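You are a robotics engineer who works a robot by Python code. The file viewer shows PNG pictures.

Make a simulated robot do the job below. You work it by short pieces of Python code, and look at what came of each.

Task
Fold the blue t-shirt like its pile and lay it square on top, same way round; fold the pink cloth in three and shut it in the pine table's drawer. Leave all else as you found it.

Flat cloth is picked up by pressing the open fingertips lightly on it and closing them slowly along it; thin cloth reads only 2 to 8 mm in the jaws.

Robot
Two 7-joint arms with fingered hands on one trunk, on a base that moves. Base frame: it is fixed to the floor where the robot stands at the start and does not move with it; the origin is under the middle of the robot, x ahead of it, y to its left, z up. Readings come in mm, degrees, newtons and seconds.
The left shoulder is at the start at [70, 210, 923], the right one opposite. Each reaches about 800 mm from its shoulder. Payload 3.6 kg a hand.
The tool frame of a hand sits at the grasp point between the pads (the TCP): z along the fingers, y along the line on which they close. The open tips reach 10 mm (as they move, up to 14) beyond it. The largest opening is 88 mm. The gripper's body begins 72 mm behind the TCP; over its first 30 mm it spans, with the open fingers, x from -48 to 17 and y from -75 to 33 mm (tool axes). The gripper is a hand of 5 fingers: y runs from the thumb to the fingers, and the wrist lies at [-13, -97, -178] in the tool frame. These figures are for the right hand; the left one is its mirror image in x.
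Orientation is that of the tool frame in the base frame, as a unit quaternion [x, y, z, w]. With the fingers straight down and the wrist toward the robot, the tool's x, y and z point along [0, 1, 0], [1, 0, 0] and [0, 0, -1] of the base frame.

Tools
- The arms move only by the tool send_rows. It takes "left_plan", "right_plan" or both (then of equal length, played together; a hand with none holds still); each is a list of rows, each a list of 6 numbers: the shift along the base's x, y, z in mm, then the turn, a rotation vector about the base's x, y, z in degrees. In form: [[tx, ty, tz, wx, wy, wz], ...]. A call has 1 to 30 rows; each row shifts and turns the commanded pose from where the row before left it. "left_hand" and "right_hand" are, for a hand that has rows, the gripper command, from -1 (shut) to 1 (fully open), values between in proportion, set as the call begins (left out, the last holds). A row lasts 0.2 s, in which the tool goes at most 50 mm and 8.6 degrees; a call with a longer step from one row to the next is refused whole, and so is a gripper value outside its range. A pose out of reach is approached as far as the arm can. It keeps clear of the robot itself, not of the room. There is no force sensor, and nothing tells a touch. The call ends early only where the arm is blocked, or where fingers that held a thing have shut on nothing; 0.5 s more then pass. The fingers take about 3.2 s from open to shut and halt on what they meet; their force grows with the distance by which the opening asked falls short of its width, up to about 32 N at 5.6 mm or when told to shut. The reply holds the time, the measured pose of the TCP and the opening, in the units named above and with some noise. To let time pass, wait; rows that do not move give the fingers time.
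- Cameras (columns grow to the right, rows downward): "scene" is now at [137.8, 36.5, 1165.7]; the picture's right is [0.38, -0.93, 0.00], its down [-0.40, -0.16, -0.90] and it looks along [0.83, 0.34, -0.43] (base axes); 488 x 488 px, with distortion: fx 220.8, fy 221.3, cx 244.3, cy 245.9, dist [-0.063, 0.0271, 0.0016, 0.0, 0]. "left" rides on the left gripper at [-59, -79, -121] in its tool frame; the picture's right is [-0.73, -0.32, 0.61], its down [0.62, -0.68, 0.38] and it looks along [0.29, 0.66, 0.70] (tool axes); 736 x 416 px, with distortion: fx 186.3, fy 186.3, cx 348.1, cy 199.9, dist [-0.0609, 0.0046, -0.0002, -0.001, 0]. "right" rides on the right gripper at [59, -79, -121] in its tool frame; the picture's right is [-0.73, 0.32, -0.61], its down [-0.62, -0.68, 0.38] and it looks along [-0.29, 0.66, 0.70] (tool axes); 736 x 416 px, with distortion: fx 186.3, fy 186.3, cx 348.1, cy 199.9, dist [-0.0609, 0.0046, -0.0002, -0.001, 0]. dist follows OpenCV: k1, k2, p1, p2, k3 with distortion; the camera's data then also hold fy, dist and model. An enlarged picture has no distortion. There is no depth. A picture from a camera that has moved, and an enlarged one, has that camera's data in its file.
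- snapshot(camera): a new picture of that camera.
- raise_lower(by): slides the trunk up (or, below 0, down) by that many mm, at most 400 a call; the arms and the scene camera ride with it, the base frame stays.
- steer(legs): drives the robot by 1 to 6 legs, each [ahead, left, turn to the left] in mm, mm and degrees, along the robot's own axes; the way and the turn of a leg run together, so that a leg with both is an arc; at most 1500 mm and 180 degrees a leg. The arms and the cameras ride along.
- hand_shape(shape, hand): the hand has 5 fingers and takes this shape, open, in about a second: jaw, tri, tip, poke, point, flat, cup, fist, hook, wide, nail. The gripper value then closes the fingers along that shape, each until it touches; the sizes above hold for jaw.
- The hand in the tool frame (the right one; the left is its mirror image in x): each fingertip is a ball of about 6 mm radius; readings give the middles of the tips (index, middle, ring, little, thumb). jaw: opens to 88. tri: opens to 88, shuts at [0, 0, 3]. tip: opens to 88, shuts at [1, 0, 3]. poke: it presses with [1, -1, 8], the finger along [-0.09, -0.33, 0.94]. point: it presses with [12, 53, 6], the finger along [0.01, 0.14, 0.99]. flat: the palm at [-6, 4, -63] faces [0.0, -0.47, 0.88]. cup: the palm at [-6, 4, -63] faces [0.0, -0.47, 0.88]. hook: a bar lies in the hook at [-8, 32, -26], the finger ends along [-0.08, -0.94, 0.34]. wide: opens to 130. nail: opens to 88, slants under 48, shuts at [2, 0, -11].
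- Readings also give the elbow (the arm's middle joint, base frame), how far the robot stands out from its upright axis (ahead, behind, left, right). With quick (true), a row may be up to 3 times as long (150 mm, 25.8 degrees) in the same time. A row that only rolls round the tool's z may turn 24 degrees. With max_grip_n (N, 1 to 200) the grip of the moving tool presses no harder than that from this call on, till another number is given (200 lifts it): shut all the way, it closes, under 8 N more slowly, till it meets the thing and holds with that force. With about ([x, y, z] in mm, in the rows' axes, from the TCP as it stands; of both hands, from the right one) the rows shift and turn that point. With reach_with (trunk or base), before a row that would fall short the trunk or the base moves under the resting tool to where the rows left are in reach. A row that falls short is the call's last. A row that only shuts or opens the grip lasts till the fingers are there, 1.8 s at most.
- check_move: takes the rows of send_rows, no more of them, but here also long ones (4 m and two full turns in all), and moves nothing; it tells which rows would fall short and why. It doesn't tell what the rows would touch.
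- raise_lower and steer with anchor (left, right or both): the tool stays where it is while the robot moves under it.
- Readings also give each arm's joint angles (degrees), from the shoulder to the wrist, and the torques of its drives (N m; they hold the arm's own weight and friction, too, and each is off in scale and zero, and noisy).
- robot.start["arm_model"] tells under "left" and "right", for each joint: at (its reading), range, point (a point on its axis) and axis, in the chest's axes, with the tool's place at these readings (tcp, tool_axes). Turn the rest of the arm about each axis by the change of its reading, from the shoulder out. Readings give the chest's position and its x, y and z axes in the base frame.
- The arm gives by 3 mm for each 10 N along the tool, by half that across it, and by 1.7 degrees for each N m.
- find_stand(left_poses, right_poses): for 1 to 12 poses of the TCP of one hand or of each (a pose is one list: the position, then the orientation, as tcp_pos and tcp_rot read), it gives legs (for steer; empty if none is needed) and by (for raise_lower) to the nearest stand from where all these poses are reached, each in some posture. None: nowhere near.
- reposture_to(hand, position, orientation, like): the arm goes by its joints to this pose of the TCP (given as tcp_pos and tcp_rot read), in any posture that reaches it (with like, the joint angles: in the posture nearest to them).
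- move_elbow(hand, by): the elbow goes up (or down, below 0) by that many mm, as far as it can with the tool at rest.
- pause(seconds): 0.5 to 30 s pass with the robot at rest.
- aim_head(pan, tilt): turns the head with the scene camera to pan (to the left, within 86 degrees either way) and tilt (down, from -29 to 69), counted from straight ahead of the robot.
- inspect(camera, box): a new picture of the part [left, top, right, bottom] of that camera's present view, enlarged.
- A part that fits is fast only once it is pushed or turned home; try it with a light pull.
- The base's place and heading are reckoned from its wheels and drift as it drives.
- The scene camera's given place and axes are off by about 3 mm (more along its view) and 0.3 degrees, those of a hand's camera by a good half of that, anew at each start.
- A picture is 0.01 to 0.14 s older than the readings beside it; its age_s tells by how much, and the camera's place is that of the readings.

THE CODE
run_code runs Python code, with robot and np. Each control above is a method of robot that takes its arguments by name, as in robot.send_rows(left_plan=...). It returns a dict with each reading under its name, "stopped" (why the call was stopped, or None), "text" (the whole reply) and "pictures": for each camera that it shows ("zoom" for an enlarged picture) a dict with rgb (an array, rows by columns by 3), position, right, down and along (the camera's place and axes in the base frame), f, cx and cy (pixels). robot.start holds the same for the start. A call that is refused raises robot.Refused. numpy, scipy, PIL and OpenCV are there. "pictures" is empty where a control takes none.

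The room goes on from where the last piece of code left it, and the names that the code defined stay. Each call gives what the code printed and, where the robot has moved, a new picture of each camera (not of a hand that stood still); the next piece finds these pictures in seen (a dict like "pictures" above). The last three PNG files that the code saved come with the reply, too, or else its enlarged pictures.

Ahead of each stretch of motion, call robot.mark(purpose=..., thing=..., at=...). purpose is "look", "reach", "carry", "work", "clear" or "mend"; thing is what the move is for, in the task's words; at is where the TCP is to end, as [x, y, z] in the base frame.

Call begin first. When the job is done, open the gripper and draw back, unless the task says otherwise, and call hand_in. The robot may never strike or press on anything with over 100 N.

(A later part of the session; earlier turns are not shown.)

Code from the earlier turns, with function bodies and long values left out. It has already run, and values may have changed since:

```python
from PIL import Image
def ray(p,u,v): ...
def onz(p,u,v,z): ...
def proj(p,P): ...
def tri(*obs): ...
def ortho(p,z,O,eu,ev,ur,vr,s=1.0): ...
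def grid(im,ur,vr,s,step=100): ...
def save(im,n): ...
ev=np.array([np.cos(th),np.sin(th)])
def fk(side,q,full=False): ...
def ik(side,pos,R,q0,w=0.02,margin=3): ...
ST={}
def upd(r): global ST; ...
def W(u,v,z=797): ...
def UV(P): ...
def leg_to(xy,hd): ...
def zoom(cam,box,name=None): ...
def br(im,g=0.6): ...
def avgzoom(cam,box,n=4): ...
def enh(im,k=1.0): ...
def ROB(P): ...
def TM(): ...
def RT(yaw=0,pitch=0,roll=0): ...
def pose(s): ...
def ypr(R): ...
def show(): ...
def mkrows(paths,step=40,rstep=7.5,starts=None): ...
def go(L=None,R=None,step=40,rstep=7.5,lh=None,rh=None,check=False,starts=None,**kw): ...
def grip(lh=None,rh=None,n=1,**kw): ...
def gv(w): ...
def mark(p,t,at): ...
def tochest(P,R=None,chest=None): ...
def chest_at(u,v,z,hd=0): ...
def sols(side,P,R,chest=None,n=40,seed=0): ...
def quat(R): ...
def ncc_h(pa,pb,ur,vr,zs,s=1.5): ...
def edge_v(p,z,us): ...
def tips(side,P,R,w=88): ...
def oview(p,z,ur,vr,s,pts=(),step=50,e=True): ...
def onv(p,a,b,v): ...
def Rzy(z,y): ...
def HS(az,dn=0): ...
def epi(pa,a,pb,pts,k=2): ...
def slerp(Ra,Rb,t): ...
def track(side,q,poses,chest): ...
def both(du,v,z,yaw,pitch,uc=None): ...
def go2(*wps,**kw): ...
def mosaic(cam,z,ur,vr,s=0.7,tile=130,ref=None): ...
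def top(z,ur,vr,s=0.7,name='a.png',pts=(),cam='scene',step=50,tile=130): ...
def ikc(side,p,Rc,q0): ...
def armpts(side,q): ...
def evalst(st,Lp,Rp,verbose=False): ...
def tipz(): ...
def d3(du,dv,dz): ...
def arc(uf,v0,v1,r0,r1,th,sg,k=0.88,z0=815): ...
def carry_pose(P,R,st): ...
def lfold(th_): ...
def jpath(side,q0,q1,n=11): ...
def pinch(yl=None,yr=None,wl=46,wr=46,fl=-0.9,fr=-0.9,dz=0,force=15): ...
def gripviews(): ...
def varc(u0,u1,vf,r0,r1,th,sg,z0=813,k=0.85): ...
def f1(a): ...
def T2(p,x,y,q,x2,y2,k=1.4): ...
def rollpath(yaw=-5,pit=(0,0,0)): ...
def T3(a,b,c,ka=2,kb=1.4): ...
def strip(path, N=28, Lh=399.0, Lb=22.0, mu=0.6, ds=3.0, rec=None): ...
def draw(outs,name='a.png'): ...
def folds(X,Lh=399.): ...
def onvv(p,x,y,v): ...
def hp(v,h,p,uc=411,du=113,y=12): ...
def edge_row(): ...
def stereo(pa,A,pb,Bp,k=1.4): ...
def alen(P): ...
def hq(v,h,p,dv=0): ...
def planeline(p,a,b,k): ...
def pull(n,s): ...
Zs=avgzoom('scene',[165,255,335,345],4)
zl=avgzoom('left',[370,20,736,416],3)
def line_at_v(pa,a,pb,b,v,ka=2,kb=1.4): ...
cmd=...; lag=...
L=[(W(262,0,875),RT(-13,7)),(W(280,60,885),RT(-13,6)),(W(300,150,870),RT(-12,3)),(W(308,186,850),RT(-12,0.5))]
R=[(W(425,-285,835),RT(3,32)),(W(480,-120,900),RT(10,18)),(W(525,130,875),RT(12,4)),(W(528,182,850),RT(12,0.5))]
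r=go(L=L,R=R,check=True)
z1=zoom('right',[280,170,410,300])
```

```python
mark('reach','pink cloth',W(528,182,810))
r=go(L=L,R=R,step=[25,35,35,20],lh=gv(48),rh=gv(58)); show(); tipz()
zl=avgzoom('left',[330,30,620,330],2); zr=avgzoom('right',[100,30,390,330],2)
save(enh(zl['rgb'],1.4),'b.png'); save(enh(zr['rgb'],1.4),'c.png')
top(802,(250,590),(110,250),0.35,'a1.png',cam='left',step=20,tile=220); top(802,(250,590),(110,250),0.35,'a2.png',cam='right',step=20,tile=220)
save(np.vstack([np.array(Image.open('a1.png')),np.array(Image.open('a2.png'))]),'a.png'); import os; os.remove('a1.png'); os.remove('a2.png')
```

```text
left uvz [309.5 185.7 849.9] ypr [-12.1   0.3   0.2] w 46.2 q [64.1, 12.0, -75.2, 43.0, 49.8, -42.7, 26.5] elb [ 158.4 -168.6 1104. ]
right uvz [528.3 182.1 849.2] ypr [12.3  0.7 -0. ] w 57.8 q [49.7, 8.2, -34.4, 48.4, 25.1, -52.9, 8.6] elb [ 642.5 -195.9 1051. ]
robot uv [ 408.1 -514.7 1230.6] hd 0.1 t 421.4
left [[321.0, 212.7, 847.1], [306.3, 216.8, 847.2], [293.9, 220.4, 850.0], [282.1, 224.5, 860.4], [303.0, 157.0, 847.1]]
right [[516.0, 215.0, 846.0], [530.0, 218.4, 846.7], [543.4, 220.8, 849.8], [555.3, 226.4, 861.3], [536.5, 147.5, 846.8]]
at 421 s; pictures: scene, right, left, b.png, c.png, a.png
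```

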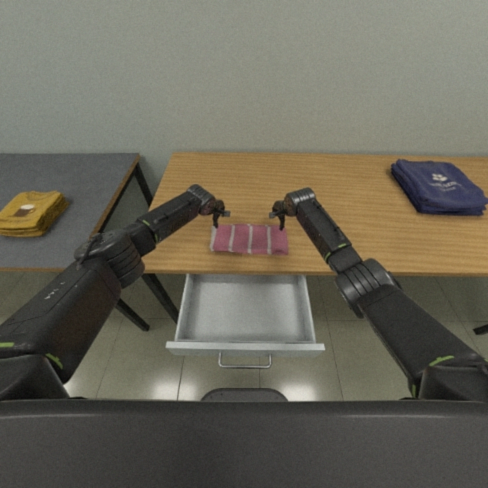

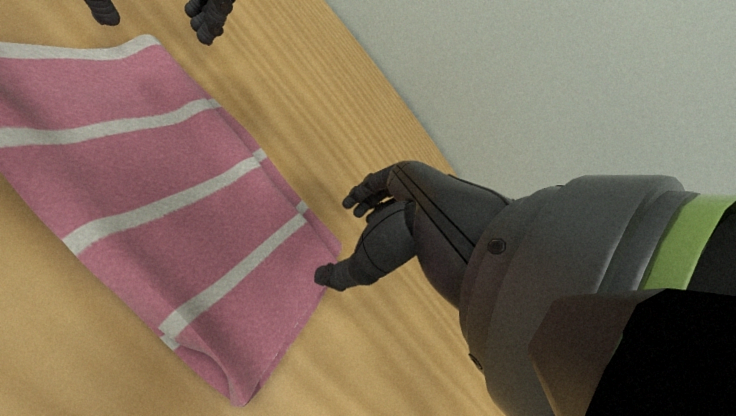

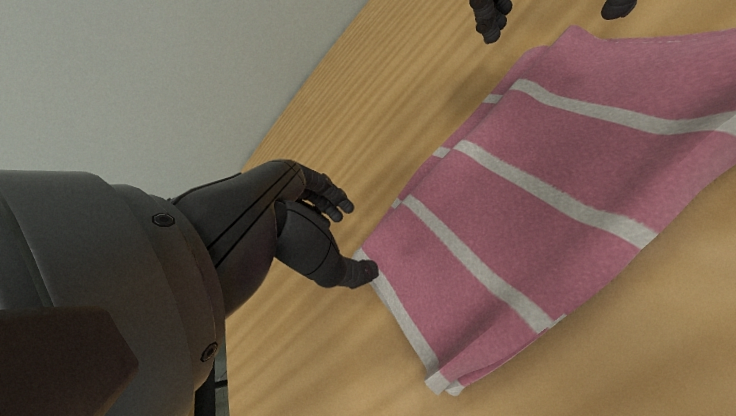

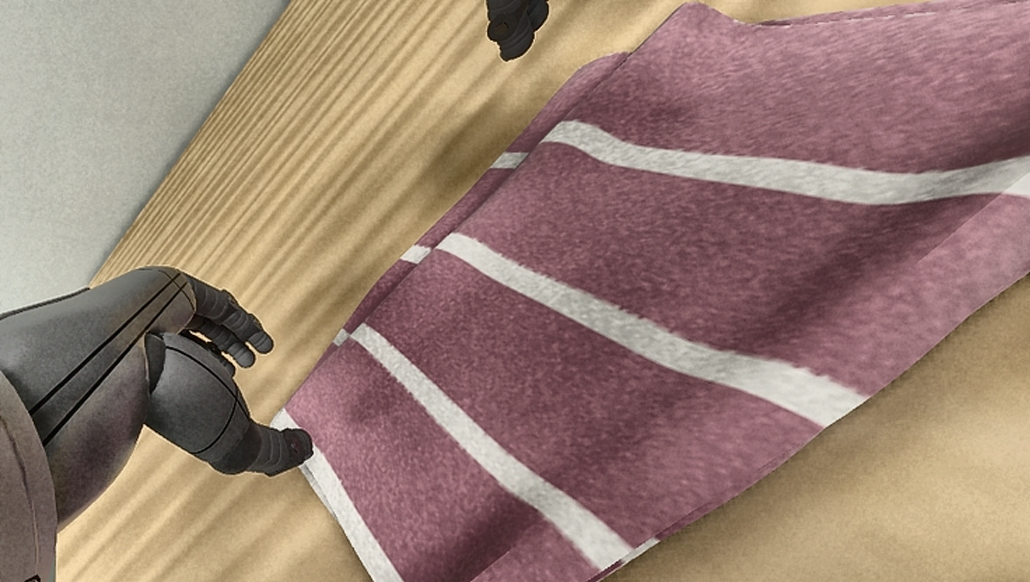

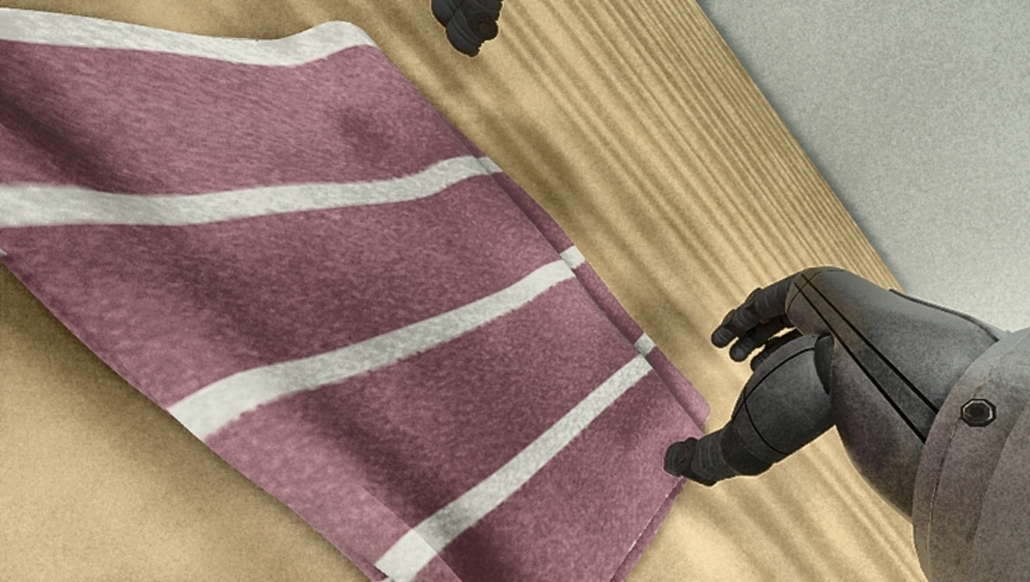

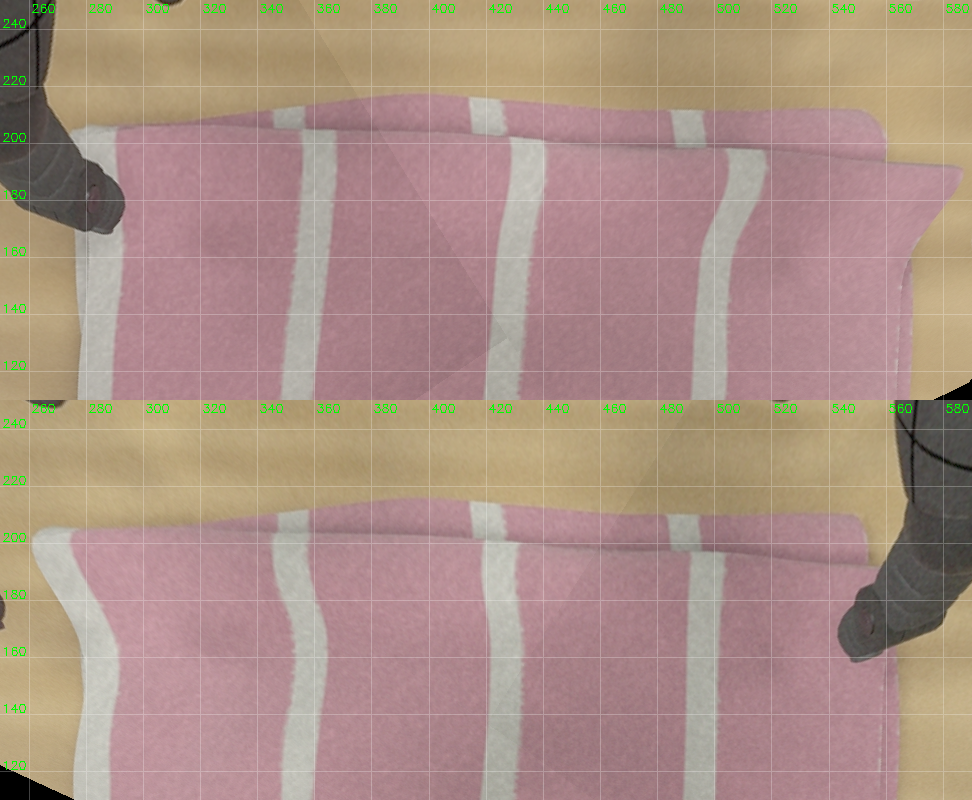

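```python
RL=RT(-12,-0.3); RR=RT(12,-0.3)
L=[(W(310,188,822),RL),(W(310,188,807.8),RL)]; R=[(W(528,185,822),RR),(W(528,185,807.8),RR)]
def hc(v,z,p,uc=410,du=114,y=12): return both(du,v,z,y,p,uc)
carry=[hc(150,860,4,419),hc(60,935,10,417),hc(-120,900,14),hc(-185,800,12),hc(-160,760,9),hc(-90,700,3)]
r=go(L=L+[a for a,b in carry],R=R+[b for a,b in carry],check=True)
if 'short' not in r['text']:
    go(L=L,R=R,step=[14,5]); show(); tipz()
    z1=zoom('left',[300,170,430,300]); z2=zoom('right',[280,170,410,300]); save(np.vstack([enh(z1['rgb'],1.4),enh(z2['rgb'],1.4)]),'a.png')
```

```text
20 rows: every row is in reach
left fingertips at the last pose, as now bent (base frame): [[677.0, 387.0, 699.0], [676.0, 402.0, 699.0], [674.0, 414.0, 702.0], [674.0, 427.0, 712.0], [618.0, 383.0, 697.0]]
right fingertips at the last pose, as now bent (base frame): [[754.0, 196.0, 698.0], [762.0, 184.0, 699.0], [769.0, 172.0, 702.0], [777.0, 162.0, 713.0], [697.0, 154.0, 696.0]]
left uvz [310.5 188.3 811.5] ypr [-12.1  -0.5  -0.1] w 46.9 q [63.0, 1.5, -71.7, 20.6, 57.1, -34.5, 11.4] elb [ 215.  -168.5 1100. ]
right uvz [527.6 184.7 811. ] ypr [11.9 -0.7 -0.2] w 57.5 q [53.3, 3.2, -34.3, 31.5, 26.3, -43.7, 4.2] elb [ 616.  -183.9 1067. ]
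robot uv [ 408.1 -514.7 1231. ] hd 0.1 t 423.2
left [[322.0, 215.3, 808.4], [307.2, 219.4, 808.3], [294.9, 223.0, 811.1], [283.0, 227.3, 821.3], [303.5, 159.0, 810.1]]
right [[515.5, 217.6, 807.0], [529.5, 221.0, 807.7], [542.9, 223.3, 810.9], [554.8, 229.1, 822.3], [535.5, 150.0, 809.4]]
at 423 s; pictures: scene, right, left, a.png
```

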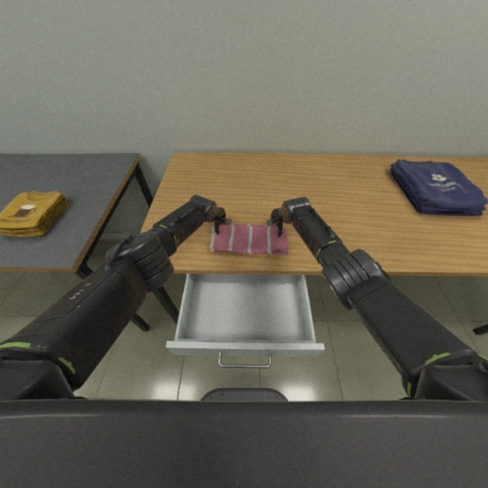

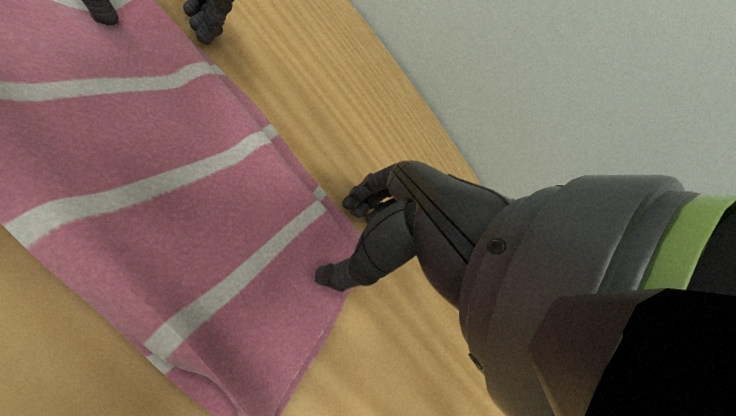

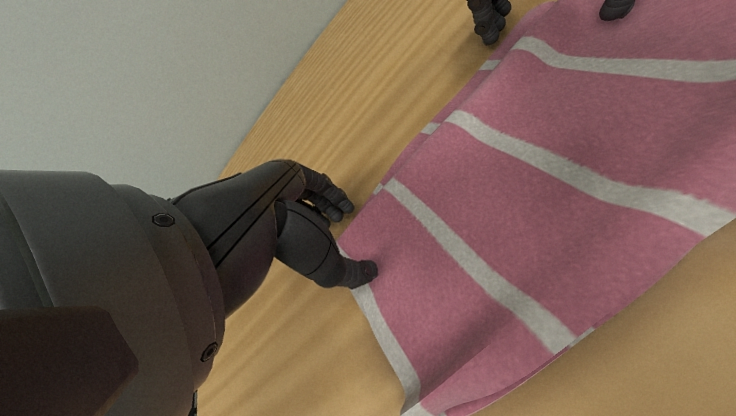

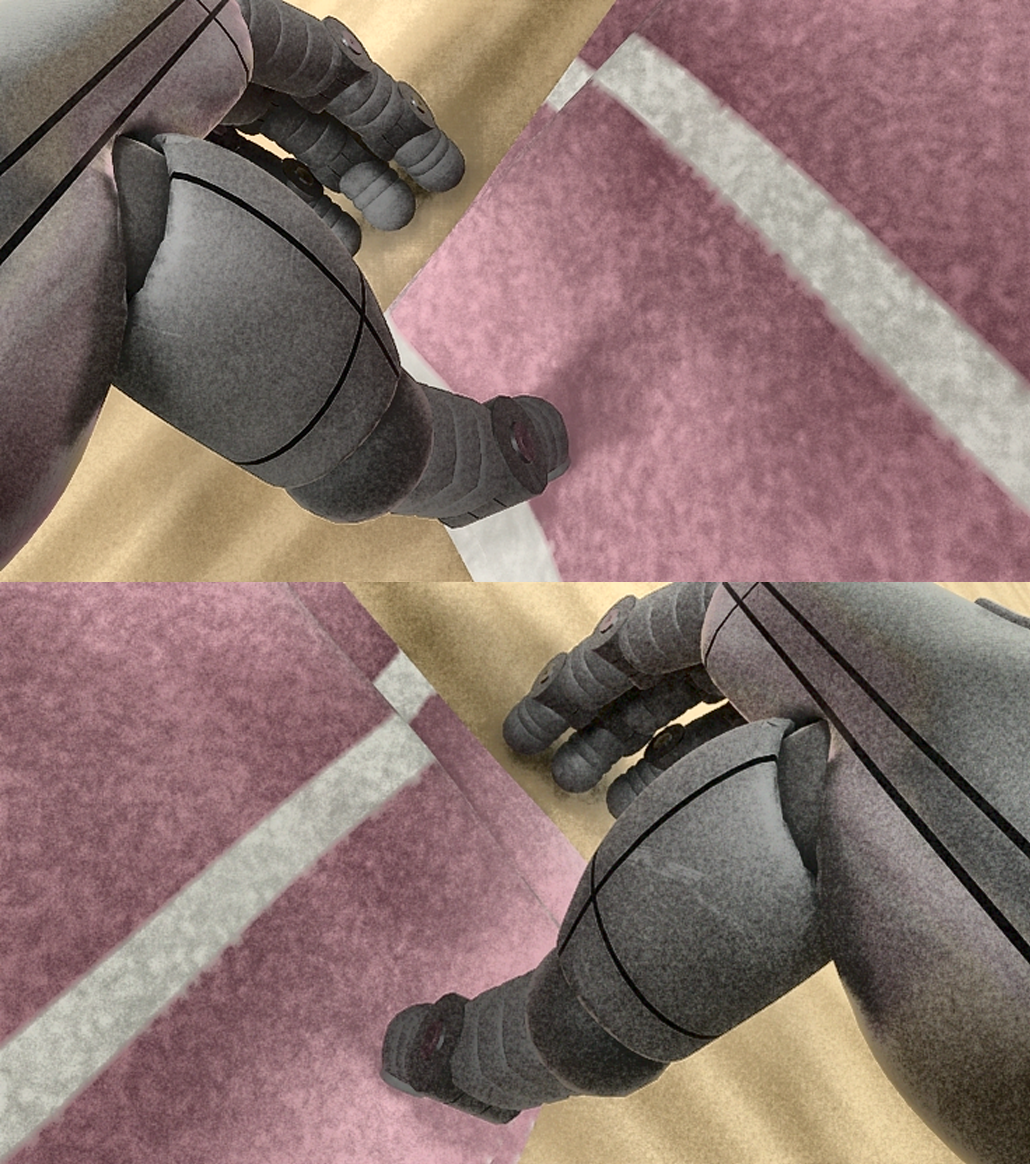

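```python
r=pinch(-12,12,47,58,-0.9,-0.9,force=18); tipz()
z1=zoom('left',[440,0,620,130]); z2=zoom('right',[60,0,240,130]); save(np.vstack([enh(z1['rgb'],1.3),enh(z2['rgb'],1.3)]),'a.png')
gripviews()
top(808,(200,620),(-20,320),0.45,'b.png')
```

```text
left uvz [306.4 168.1 812.7] ypr [-12.1  -0.1  -0.2] w 0.0 q [61.3, 12.3, -78.6, 42.3, 49.7, -38.3, 28.7] elb [ 157.8 -175.9 1089. ]
right uvz [532.4 159.8 812.4] ypr [11.9 -0.1 -0.2] w 0.0 q [45.1, 8.9, -34.5, 49.8, 23.3, -50.6, 9.9] elb [ 646.4 -211.2 1032. ]
robot uv [ 408.1 -514.7 1230.9] hd 0.2 t 426.2
[[-4.9, 3.6, 4.9], [8.6, -0.7, 3.7], [23.2, -1.6, -0.1], [36.4, -0.2, -10.6], [0.8, -8.3, 3.3]] [[4.3, 4.1, 3.2], [-7.7, 3.0, 4.7], [-23.2, -1.3, 0.9], [-35.9, -0.5, -9.7], [1.4, -9.4, 2.6]]
left [[311.9, 170.5, 807.8], [297.8, 169.2, 809.0], [283.3, 171.3, 812.7], [270.7, 175.5, 823.1], [303.8, 160.1, 809.4]]
right [[527.3, 162.9, 809.2], [539.3, 164.3, 807.7], [555.3, 163.3, 811.6], [567.6, 166.7, 822.2], [532.9, 150.3, 809.8]]
at 427 s; pictures: scene, right, left, a.png, g.png, b.png
```

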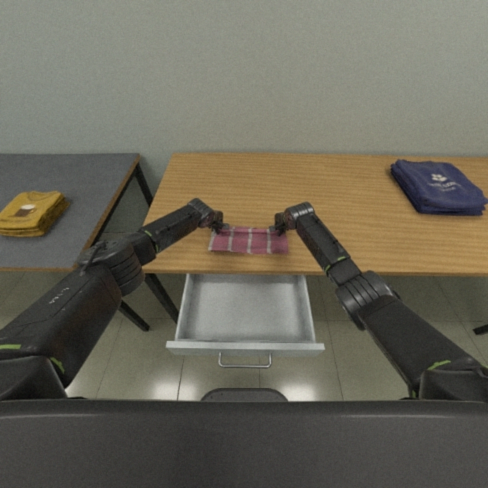

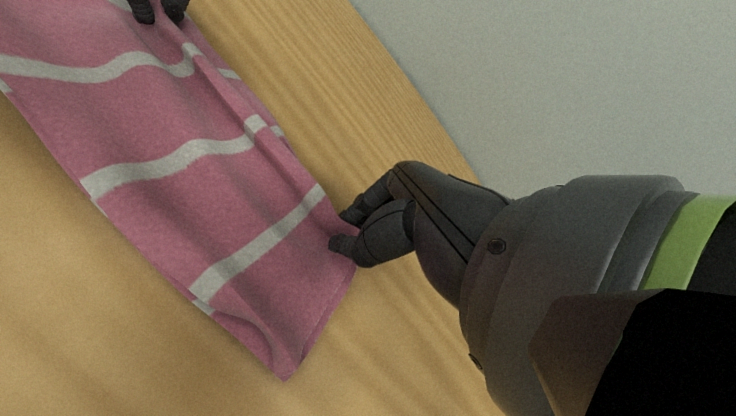

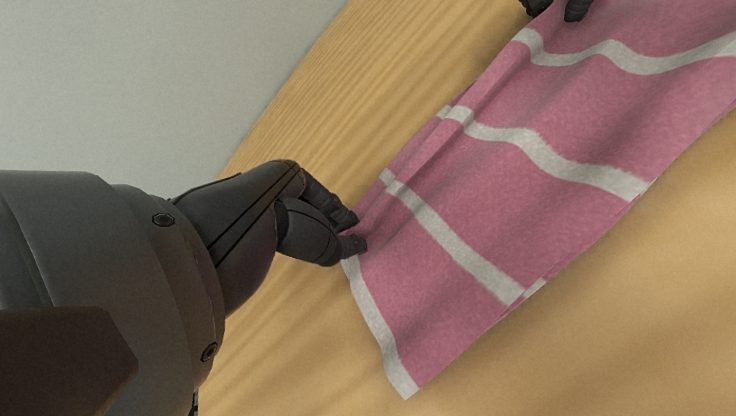

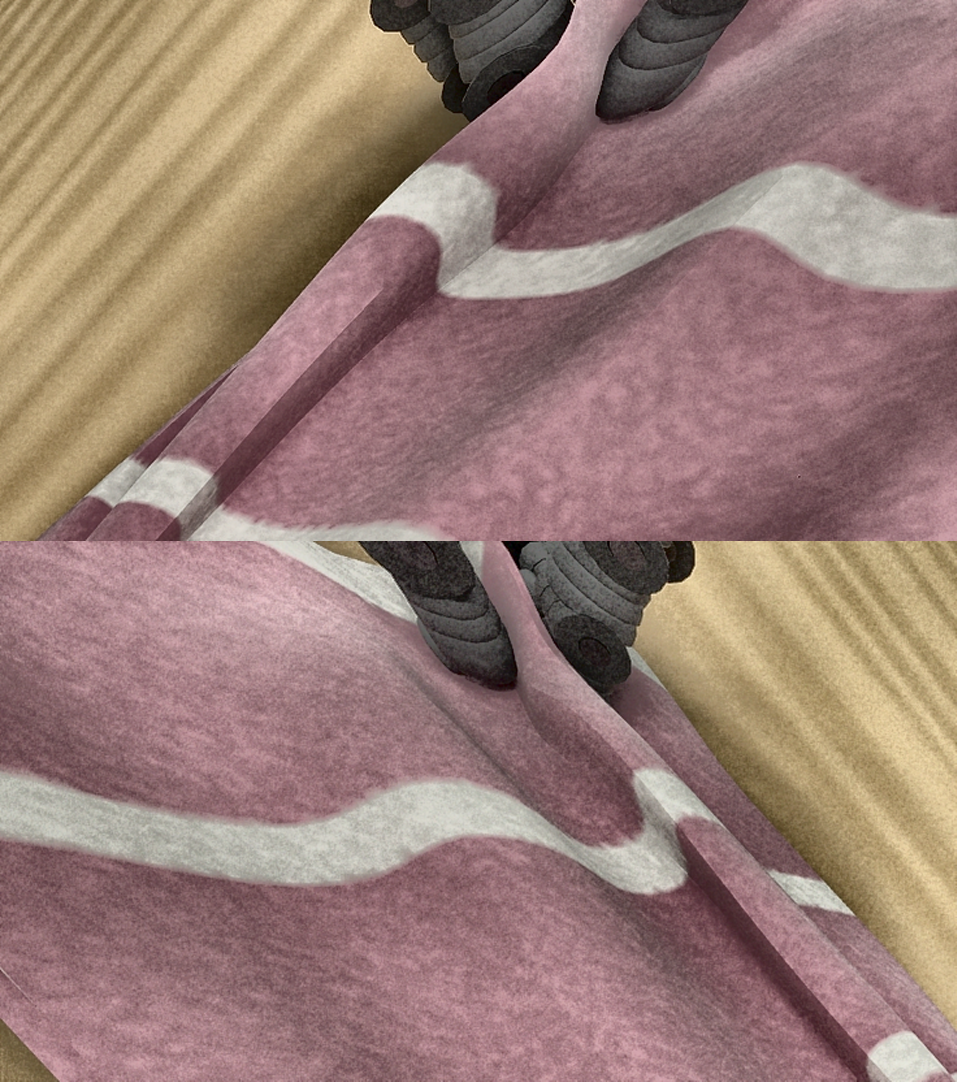

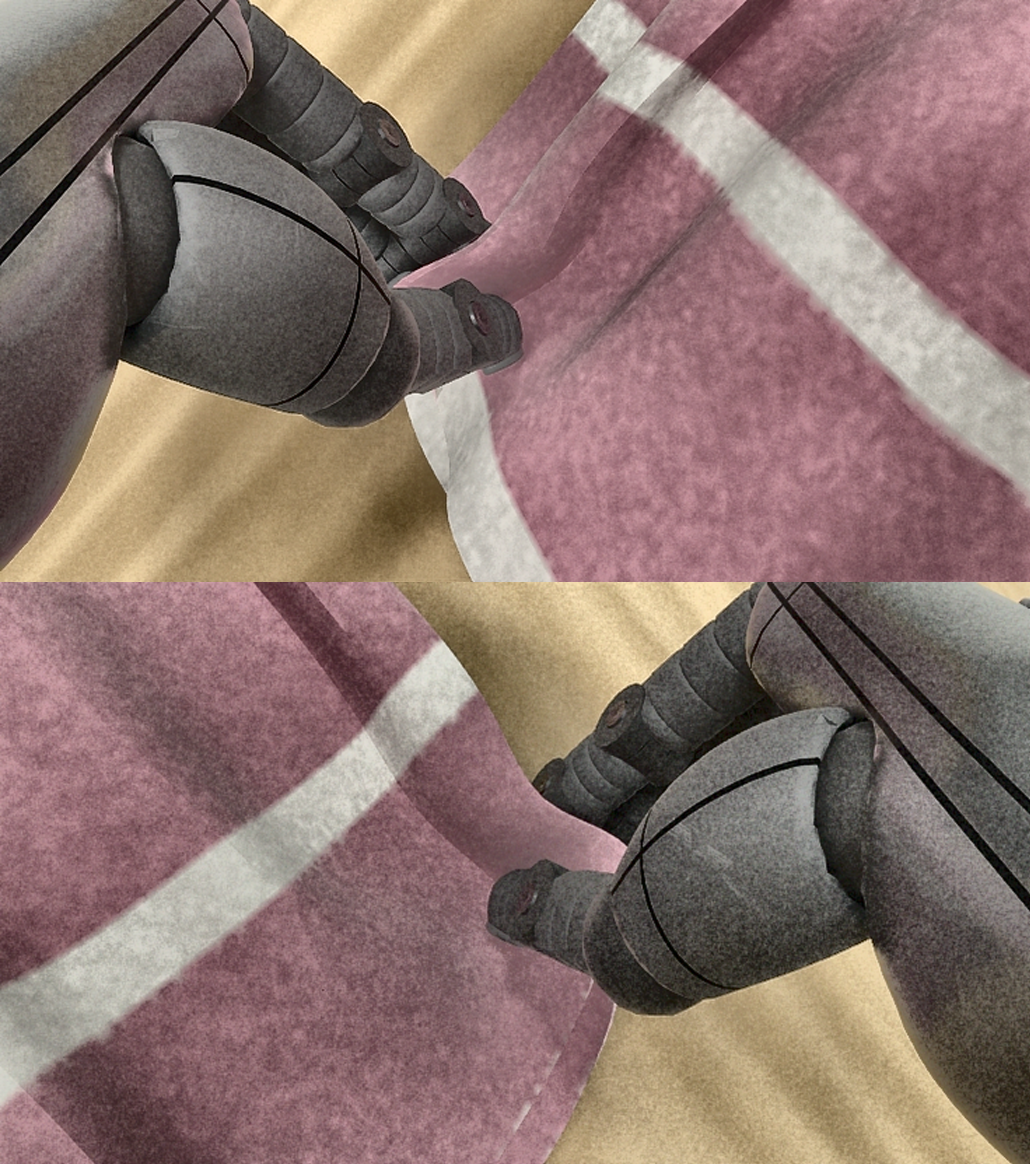

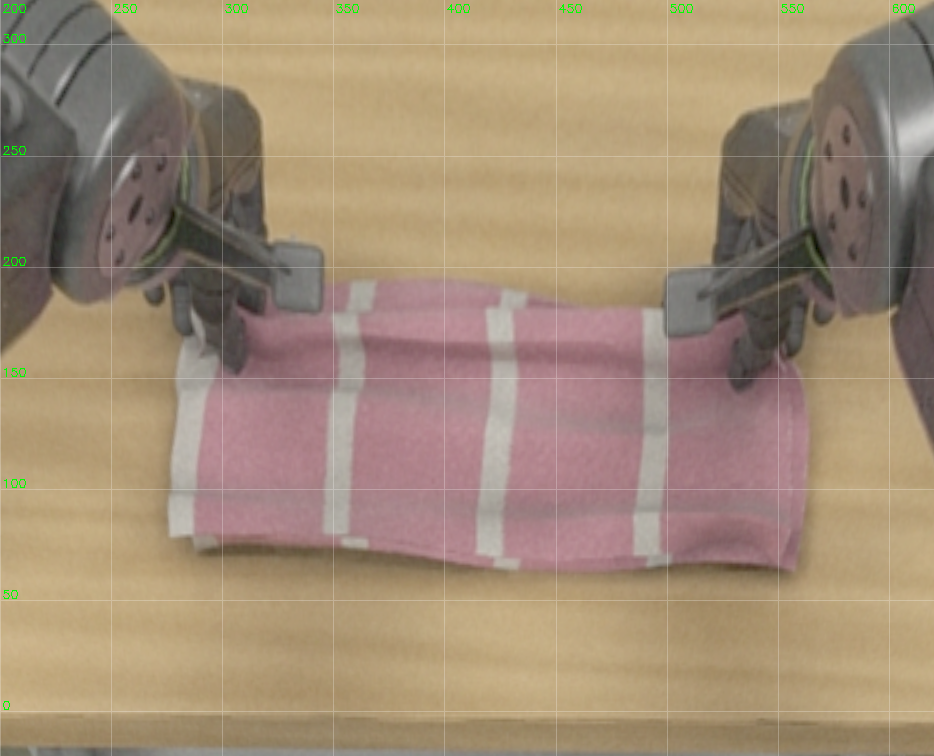

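```python
mark('carry','pink cloth',W(524,-90,700))
go(L=[(W(306,162,838),RT(-12,2))],R=[(W(532,154,838),RT(12,2))],step=8); show()
z1=zoom('left',[400,0,620,180]); z2=zoom('right',[80,0,300,160]); save(np.vstack([enh(z1['rgb'],1.3),enh(z2['rgb'],1.3)]),'a.png')
gripviews()
top(808,(200,620),(-20,320),0.45,'b.png')
```

```text
left uvz [304.5 161.2 833.7] ypr [-12.1   2.1   0.2] w 0.0 q [61.2, 18.4, -78.5, 55.2, 42.7, -42.0, 37.5] elb [ 126.  -181.1 1091. ]
right uvz [532.6 153.2 833.9] ypr [11.7  1.6  0.1] w 0.0 q [41.9, 11.8, -33.8, 60.5, 21.9, -54.7, 12.8] elb [ 663.  -223.9 1021. ]
robot uv [ 408.1 -514.7 1230.8] hd 0.1 t 427.8
at 428 s; pictures: scene, right, left, a.png, g.png, b.png
```

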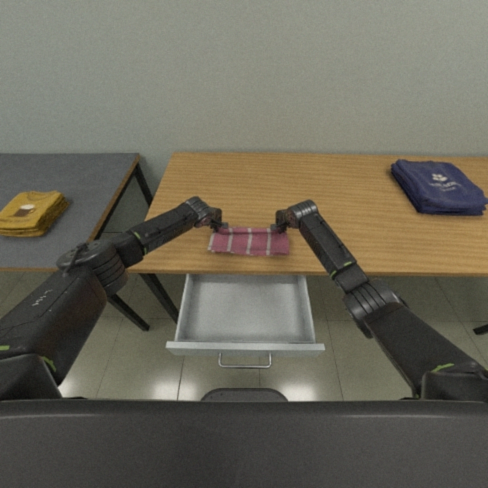

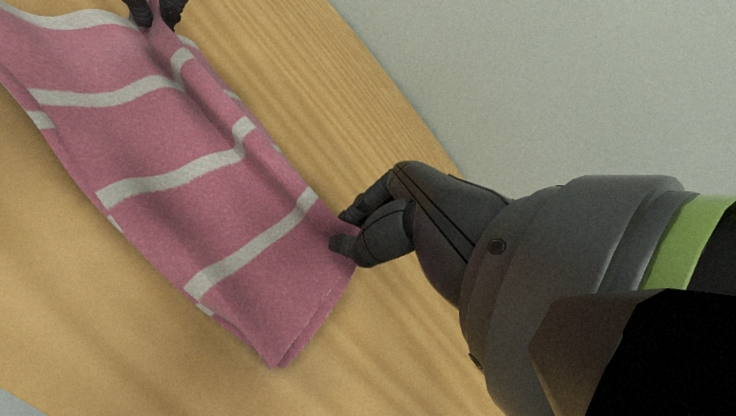

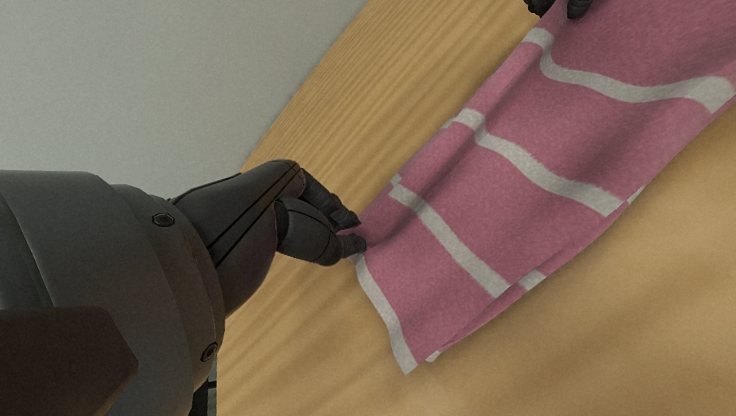

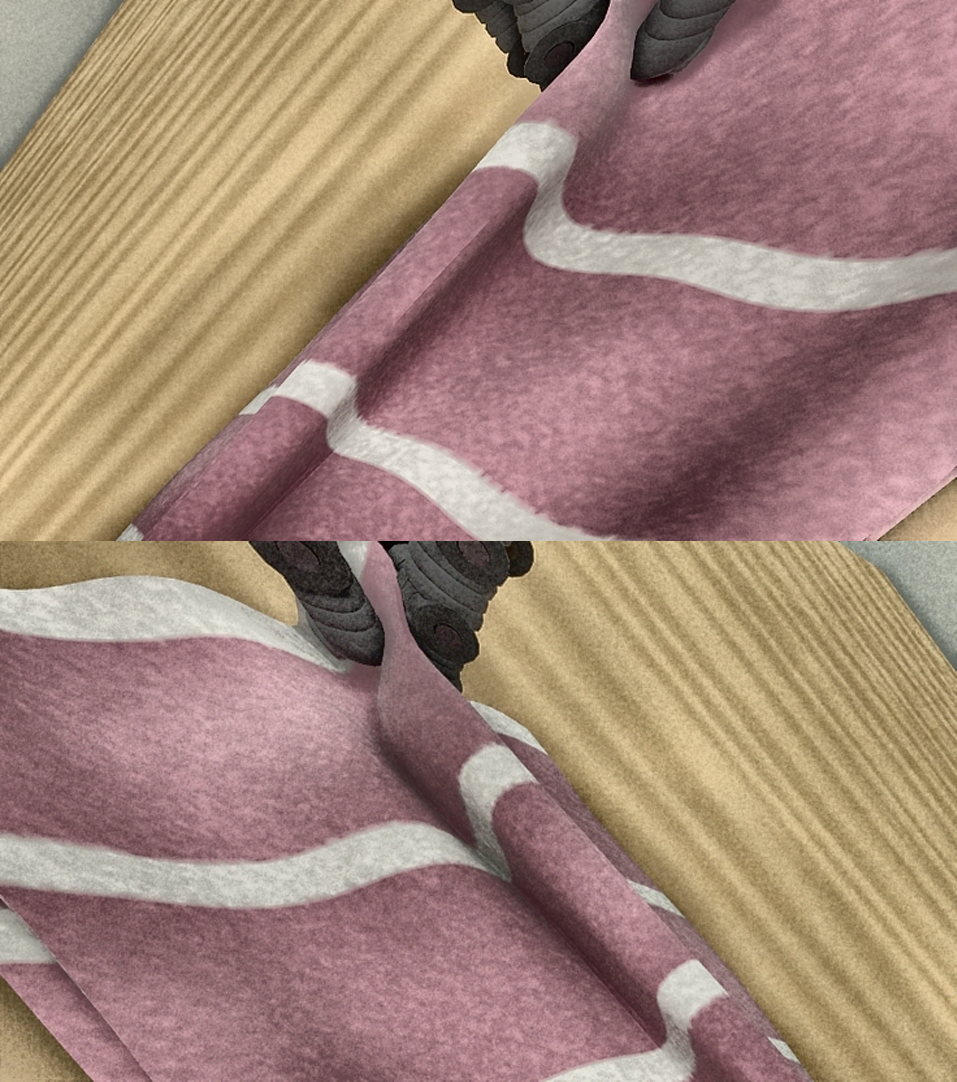

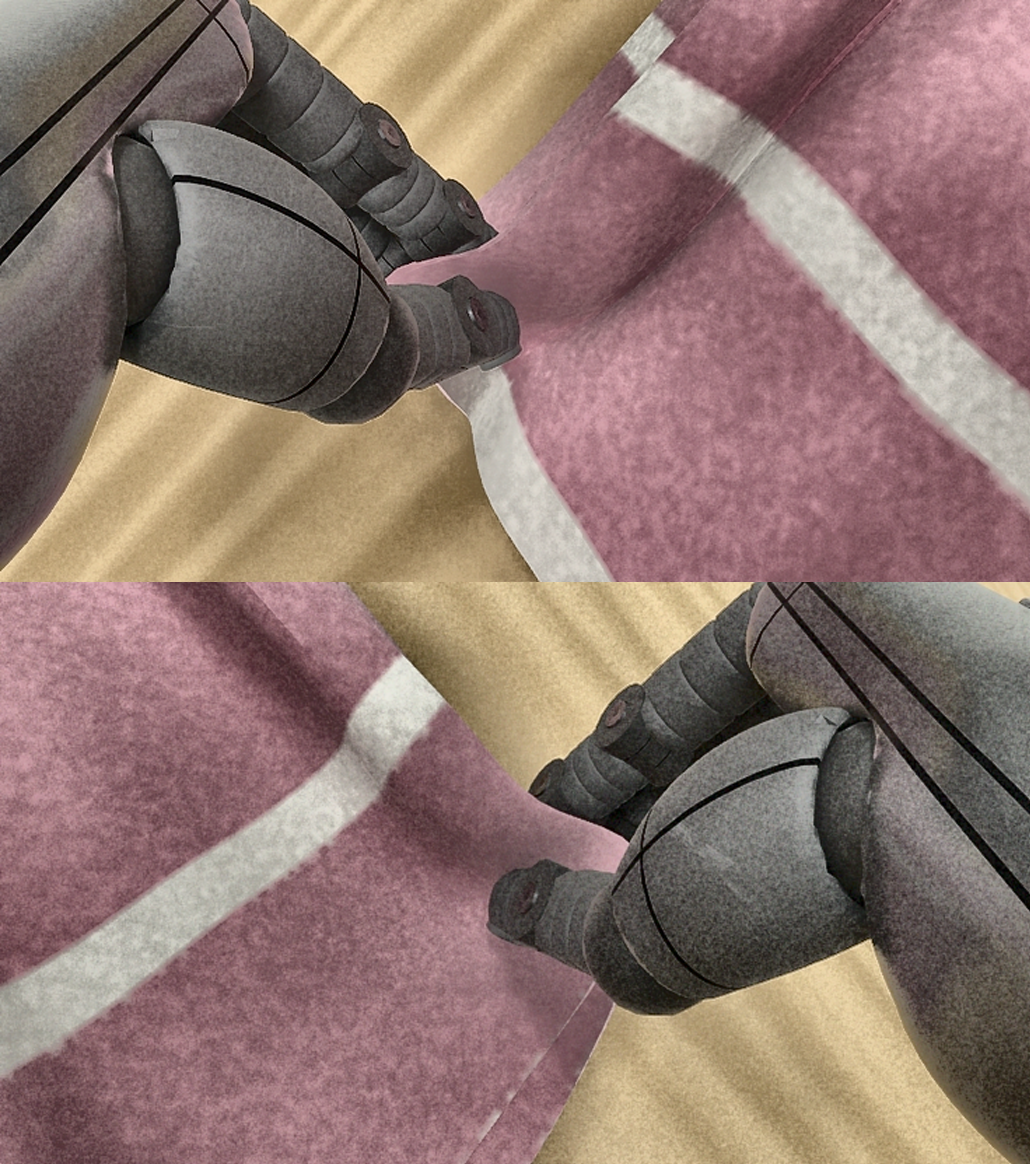

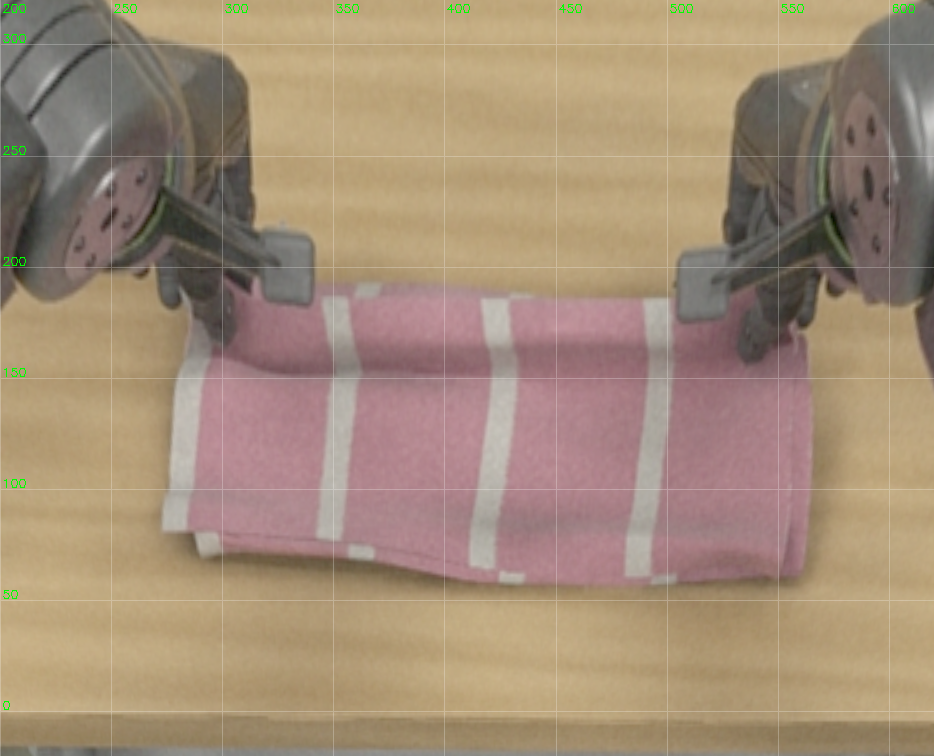

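```python
mark('mend','pink cloth',W(528,175,811))
go(R=[(W(528,179,830),RT(12,2))],step=2.6,rh=gv(52)); show(); tipz()
z1=zoom('left',[440,0,640,160]); z2=zoom('right',[270,160,410,320]); save(np.vstack([enh(z1['rgb'],1.4),enh(z2['rgb'],1.4)]),'g.png')
top(802,(250,590),(110,250),0.35,'a1.png',cam='left',step=20,tile=220); top(802,(250,590),(110,250),0.35,'a2.png',cam='right',step=20,tile=220)
save(np.vstack([np.array(Image.open('a1.png')),np.array(Image.open('a2.png'))]),'a.png'); os.remove('a1.png'); os.remove('a2.png')
```

```text
left uvz [304.4 161.2 833.5] ypr [-12.1   2.1   0.2] w 0.0 q [61.2, 18.4, -78.5, 55.2, 42.7, -42.0, 37.5] elb [ 125.  -180.7 1091. ]
right uvz [529.1 179.3 828.7] ypr [12.3  1.9  0. ] w 53.0 q [47.7, 7.8, -33.9, 47.1, 24.0, -48.7, 8.2] elb [ 641.3 -201.9 1043. ]
robot uv [ 408.1 -514.7 1230.9] hd 0.1 t 430.6
left [[309.9, 162.9, 829.5], [295.9, 162.4, 829.8], [281.4, 164.5, 833.6], [268.7, 168.2, 844.2], [303.0, 153.2, 829.8]]
right [[516.5, 210.0, 826.3], [530.3, 212.6, 826.8], [544.8, 215.6, 829.4], [556.9, 220.1, 840.5], [536.2, 147.3, 824.5]]
at 431 s; pictures: scene, right, g.png, a.png
```

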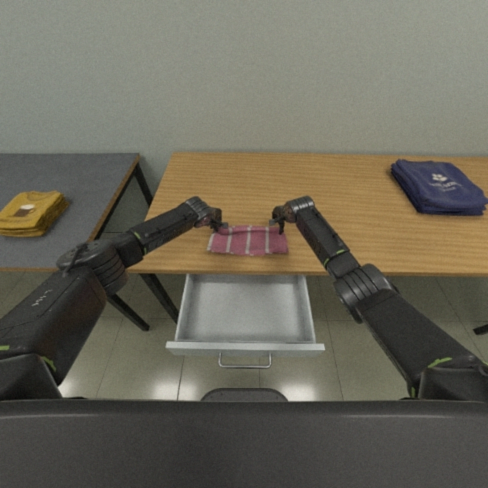

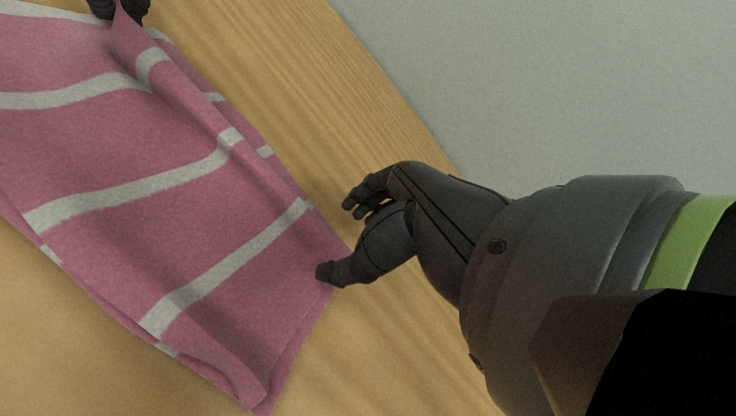

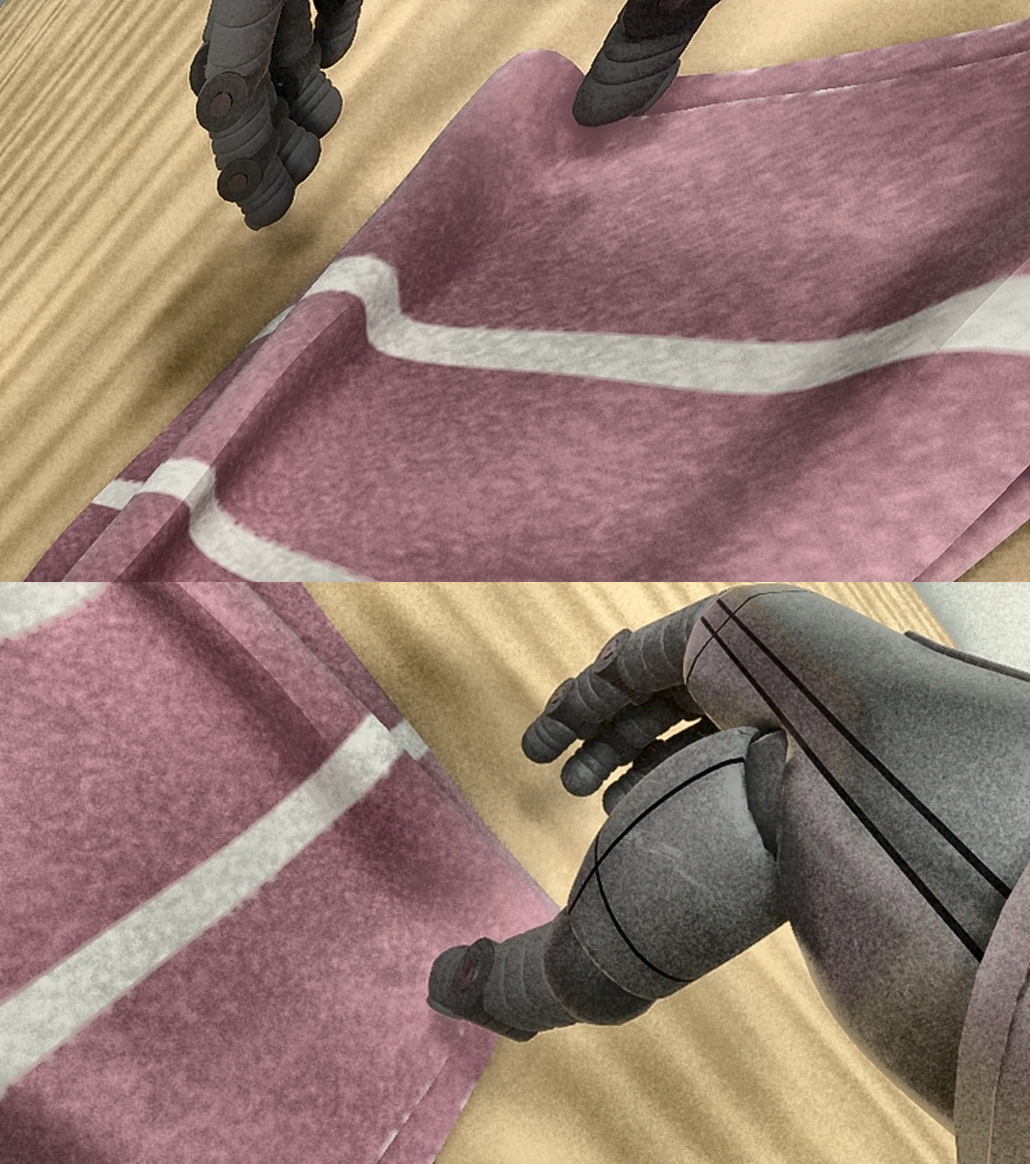

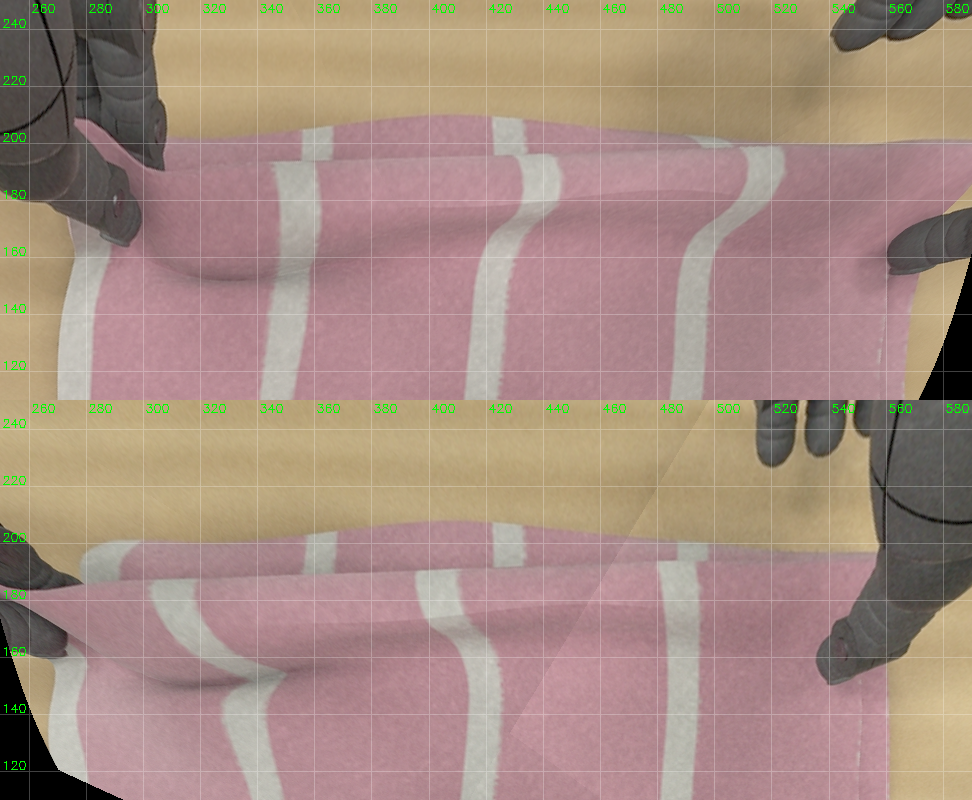

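```python
zl=avgzoom('left',[480,0,570,100],4); zr=avgzoom('right',[290,180,370,300],4)
save(enh(zl['rgb'],1.4),'b.png'); save(enh(zr['rgb'],1.4),'c.png')
Zs=avgzoom('scene',[255,212,295,260],8); save(enh(Zs['rgb'],2),'a.png')
print(UV(zl['position']),UV(zr['position']))
```

```text
[344.7  67.5 950.8] [488.5  85.2 946.5]
at 431 s; pictures: b.png, c.png, a.png
```

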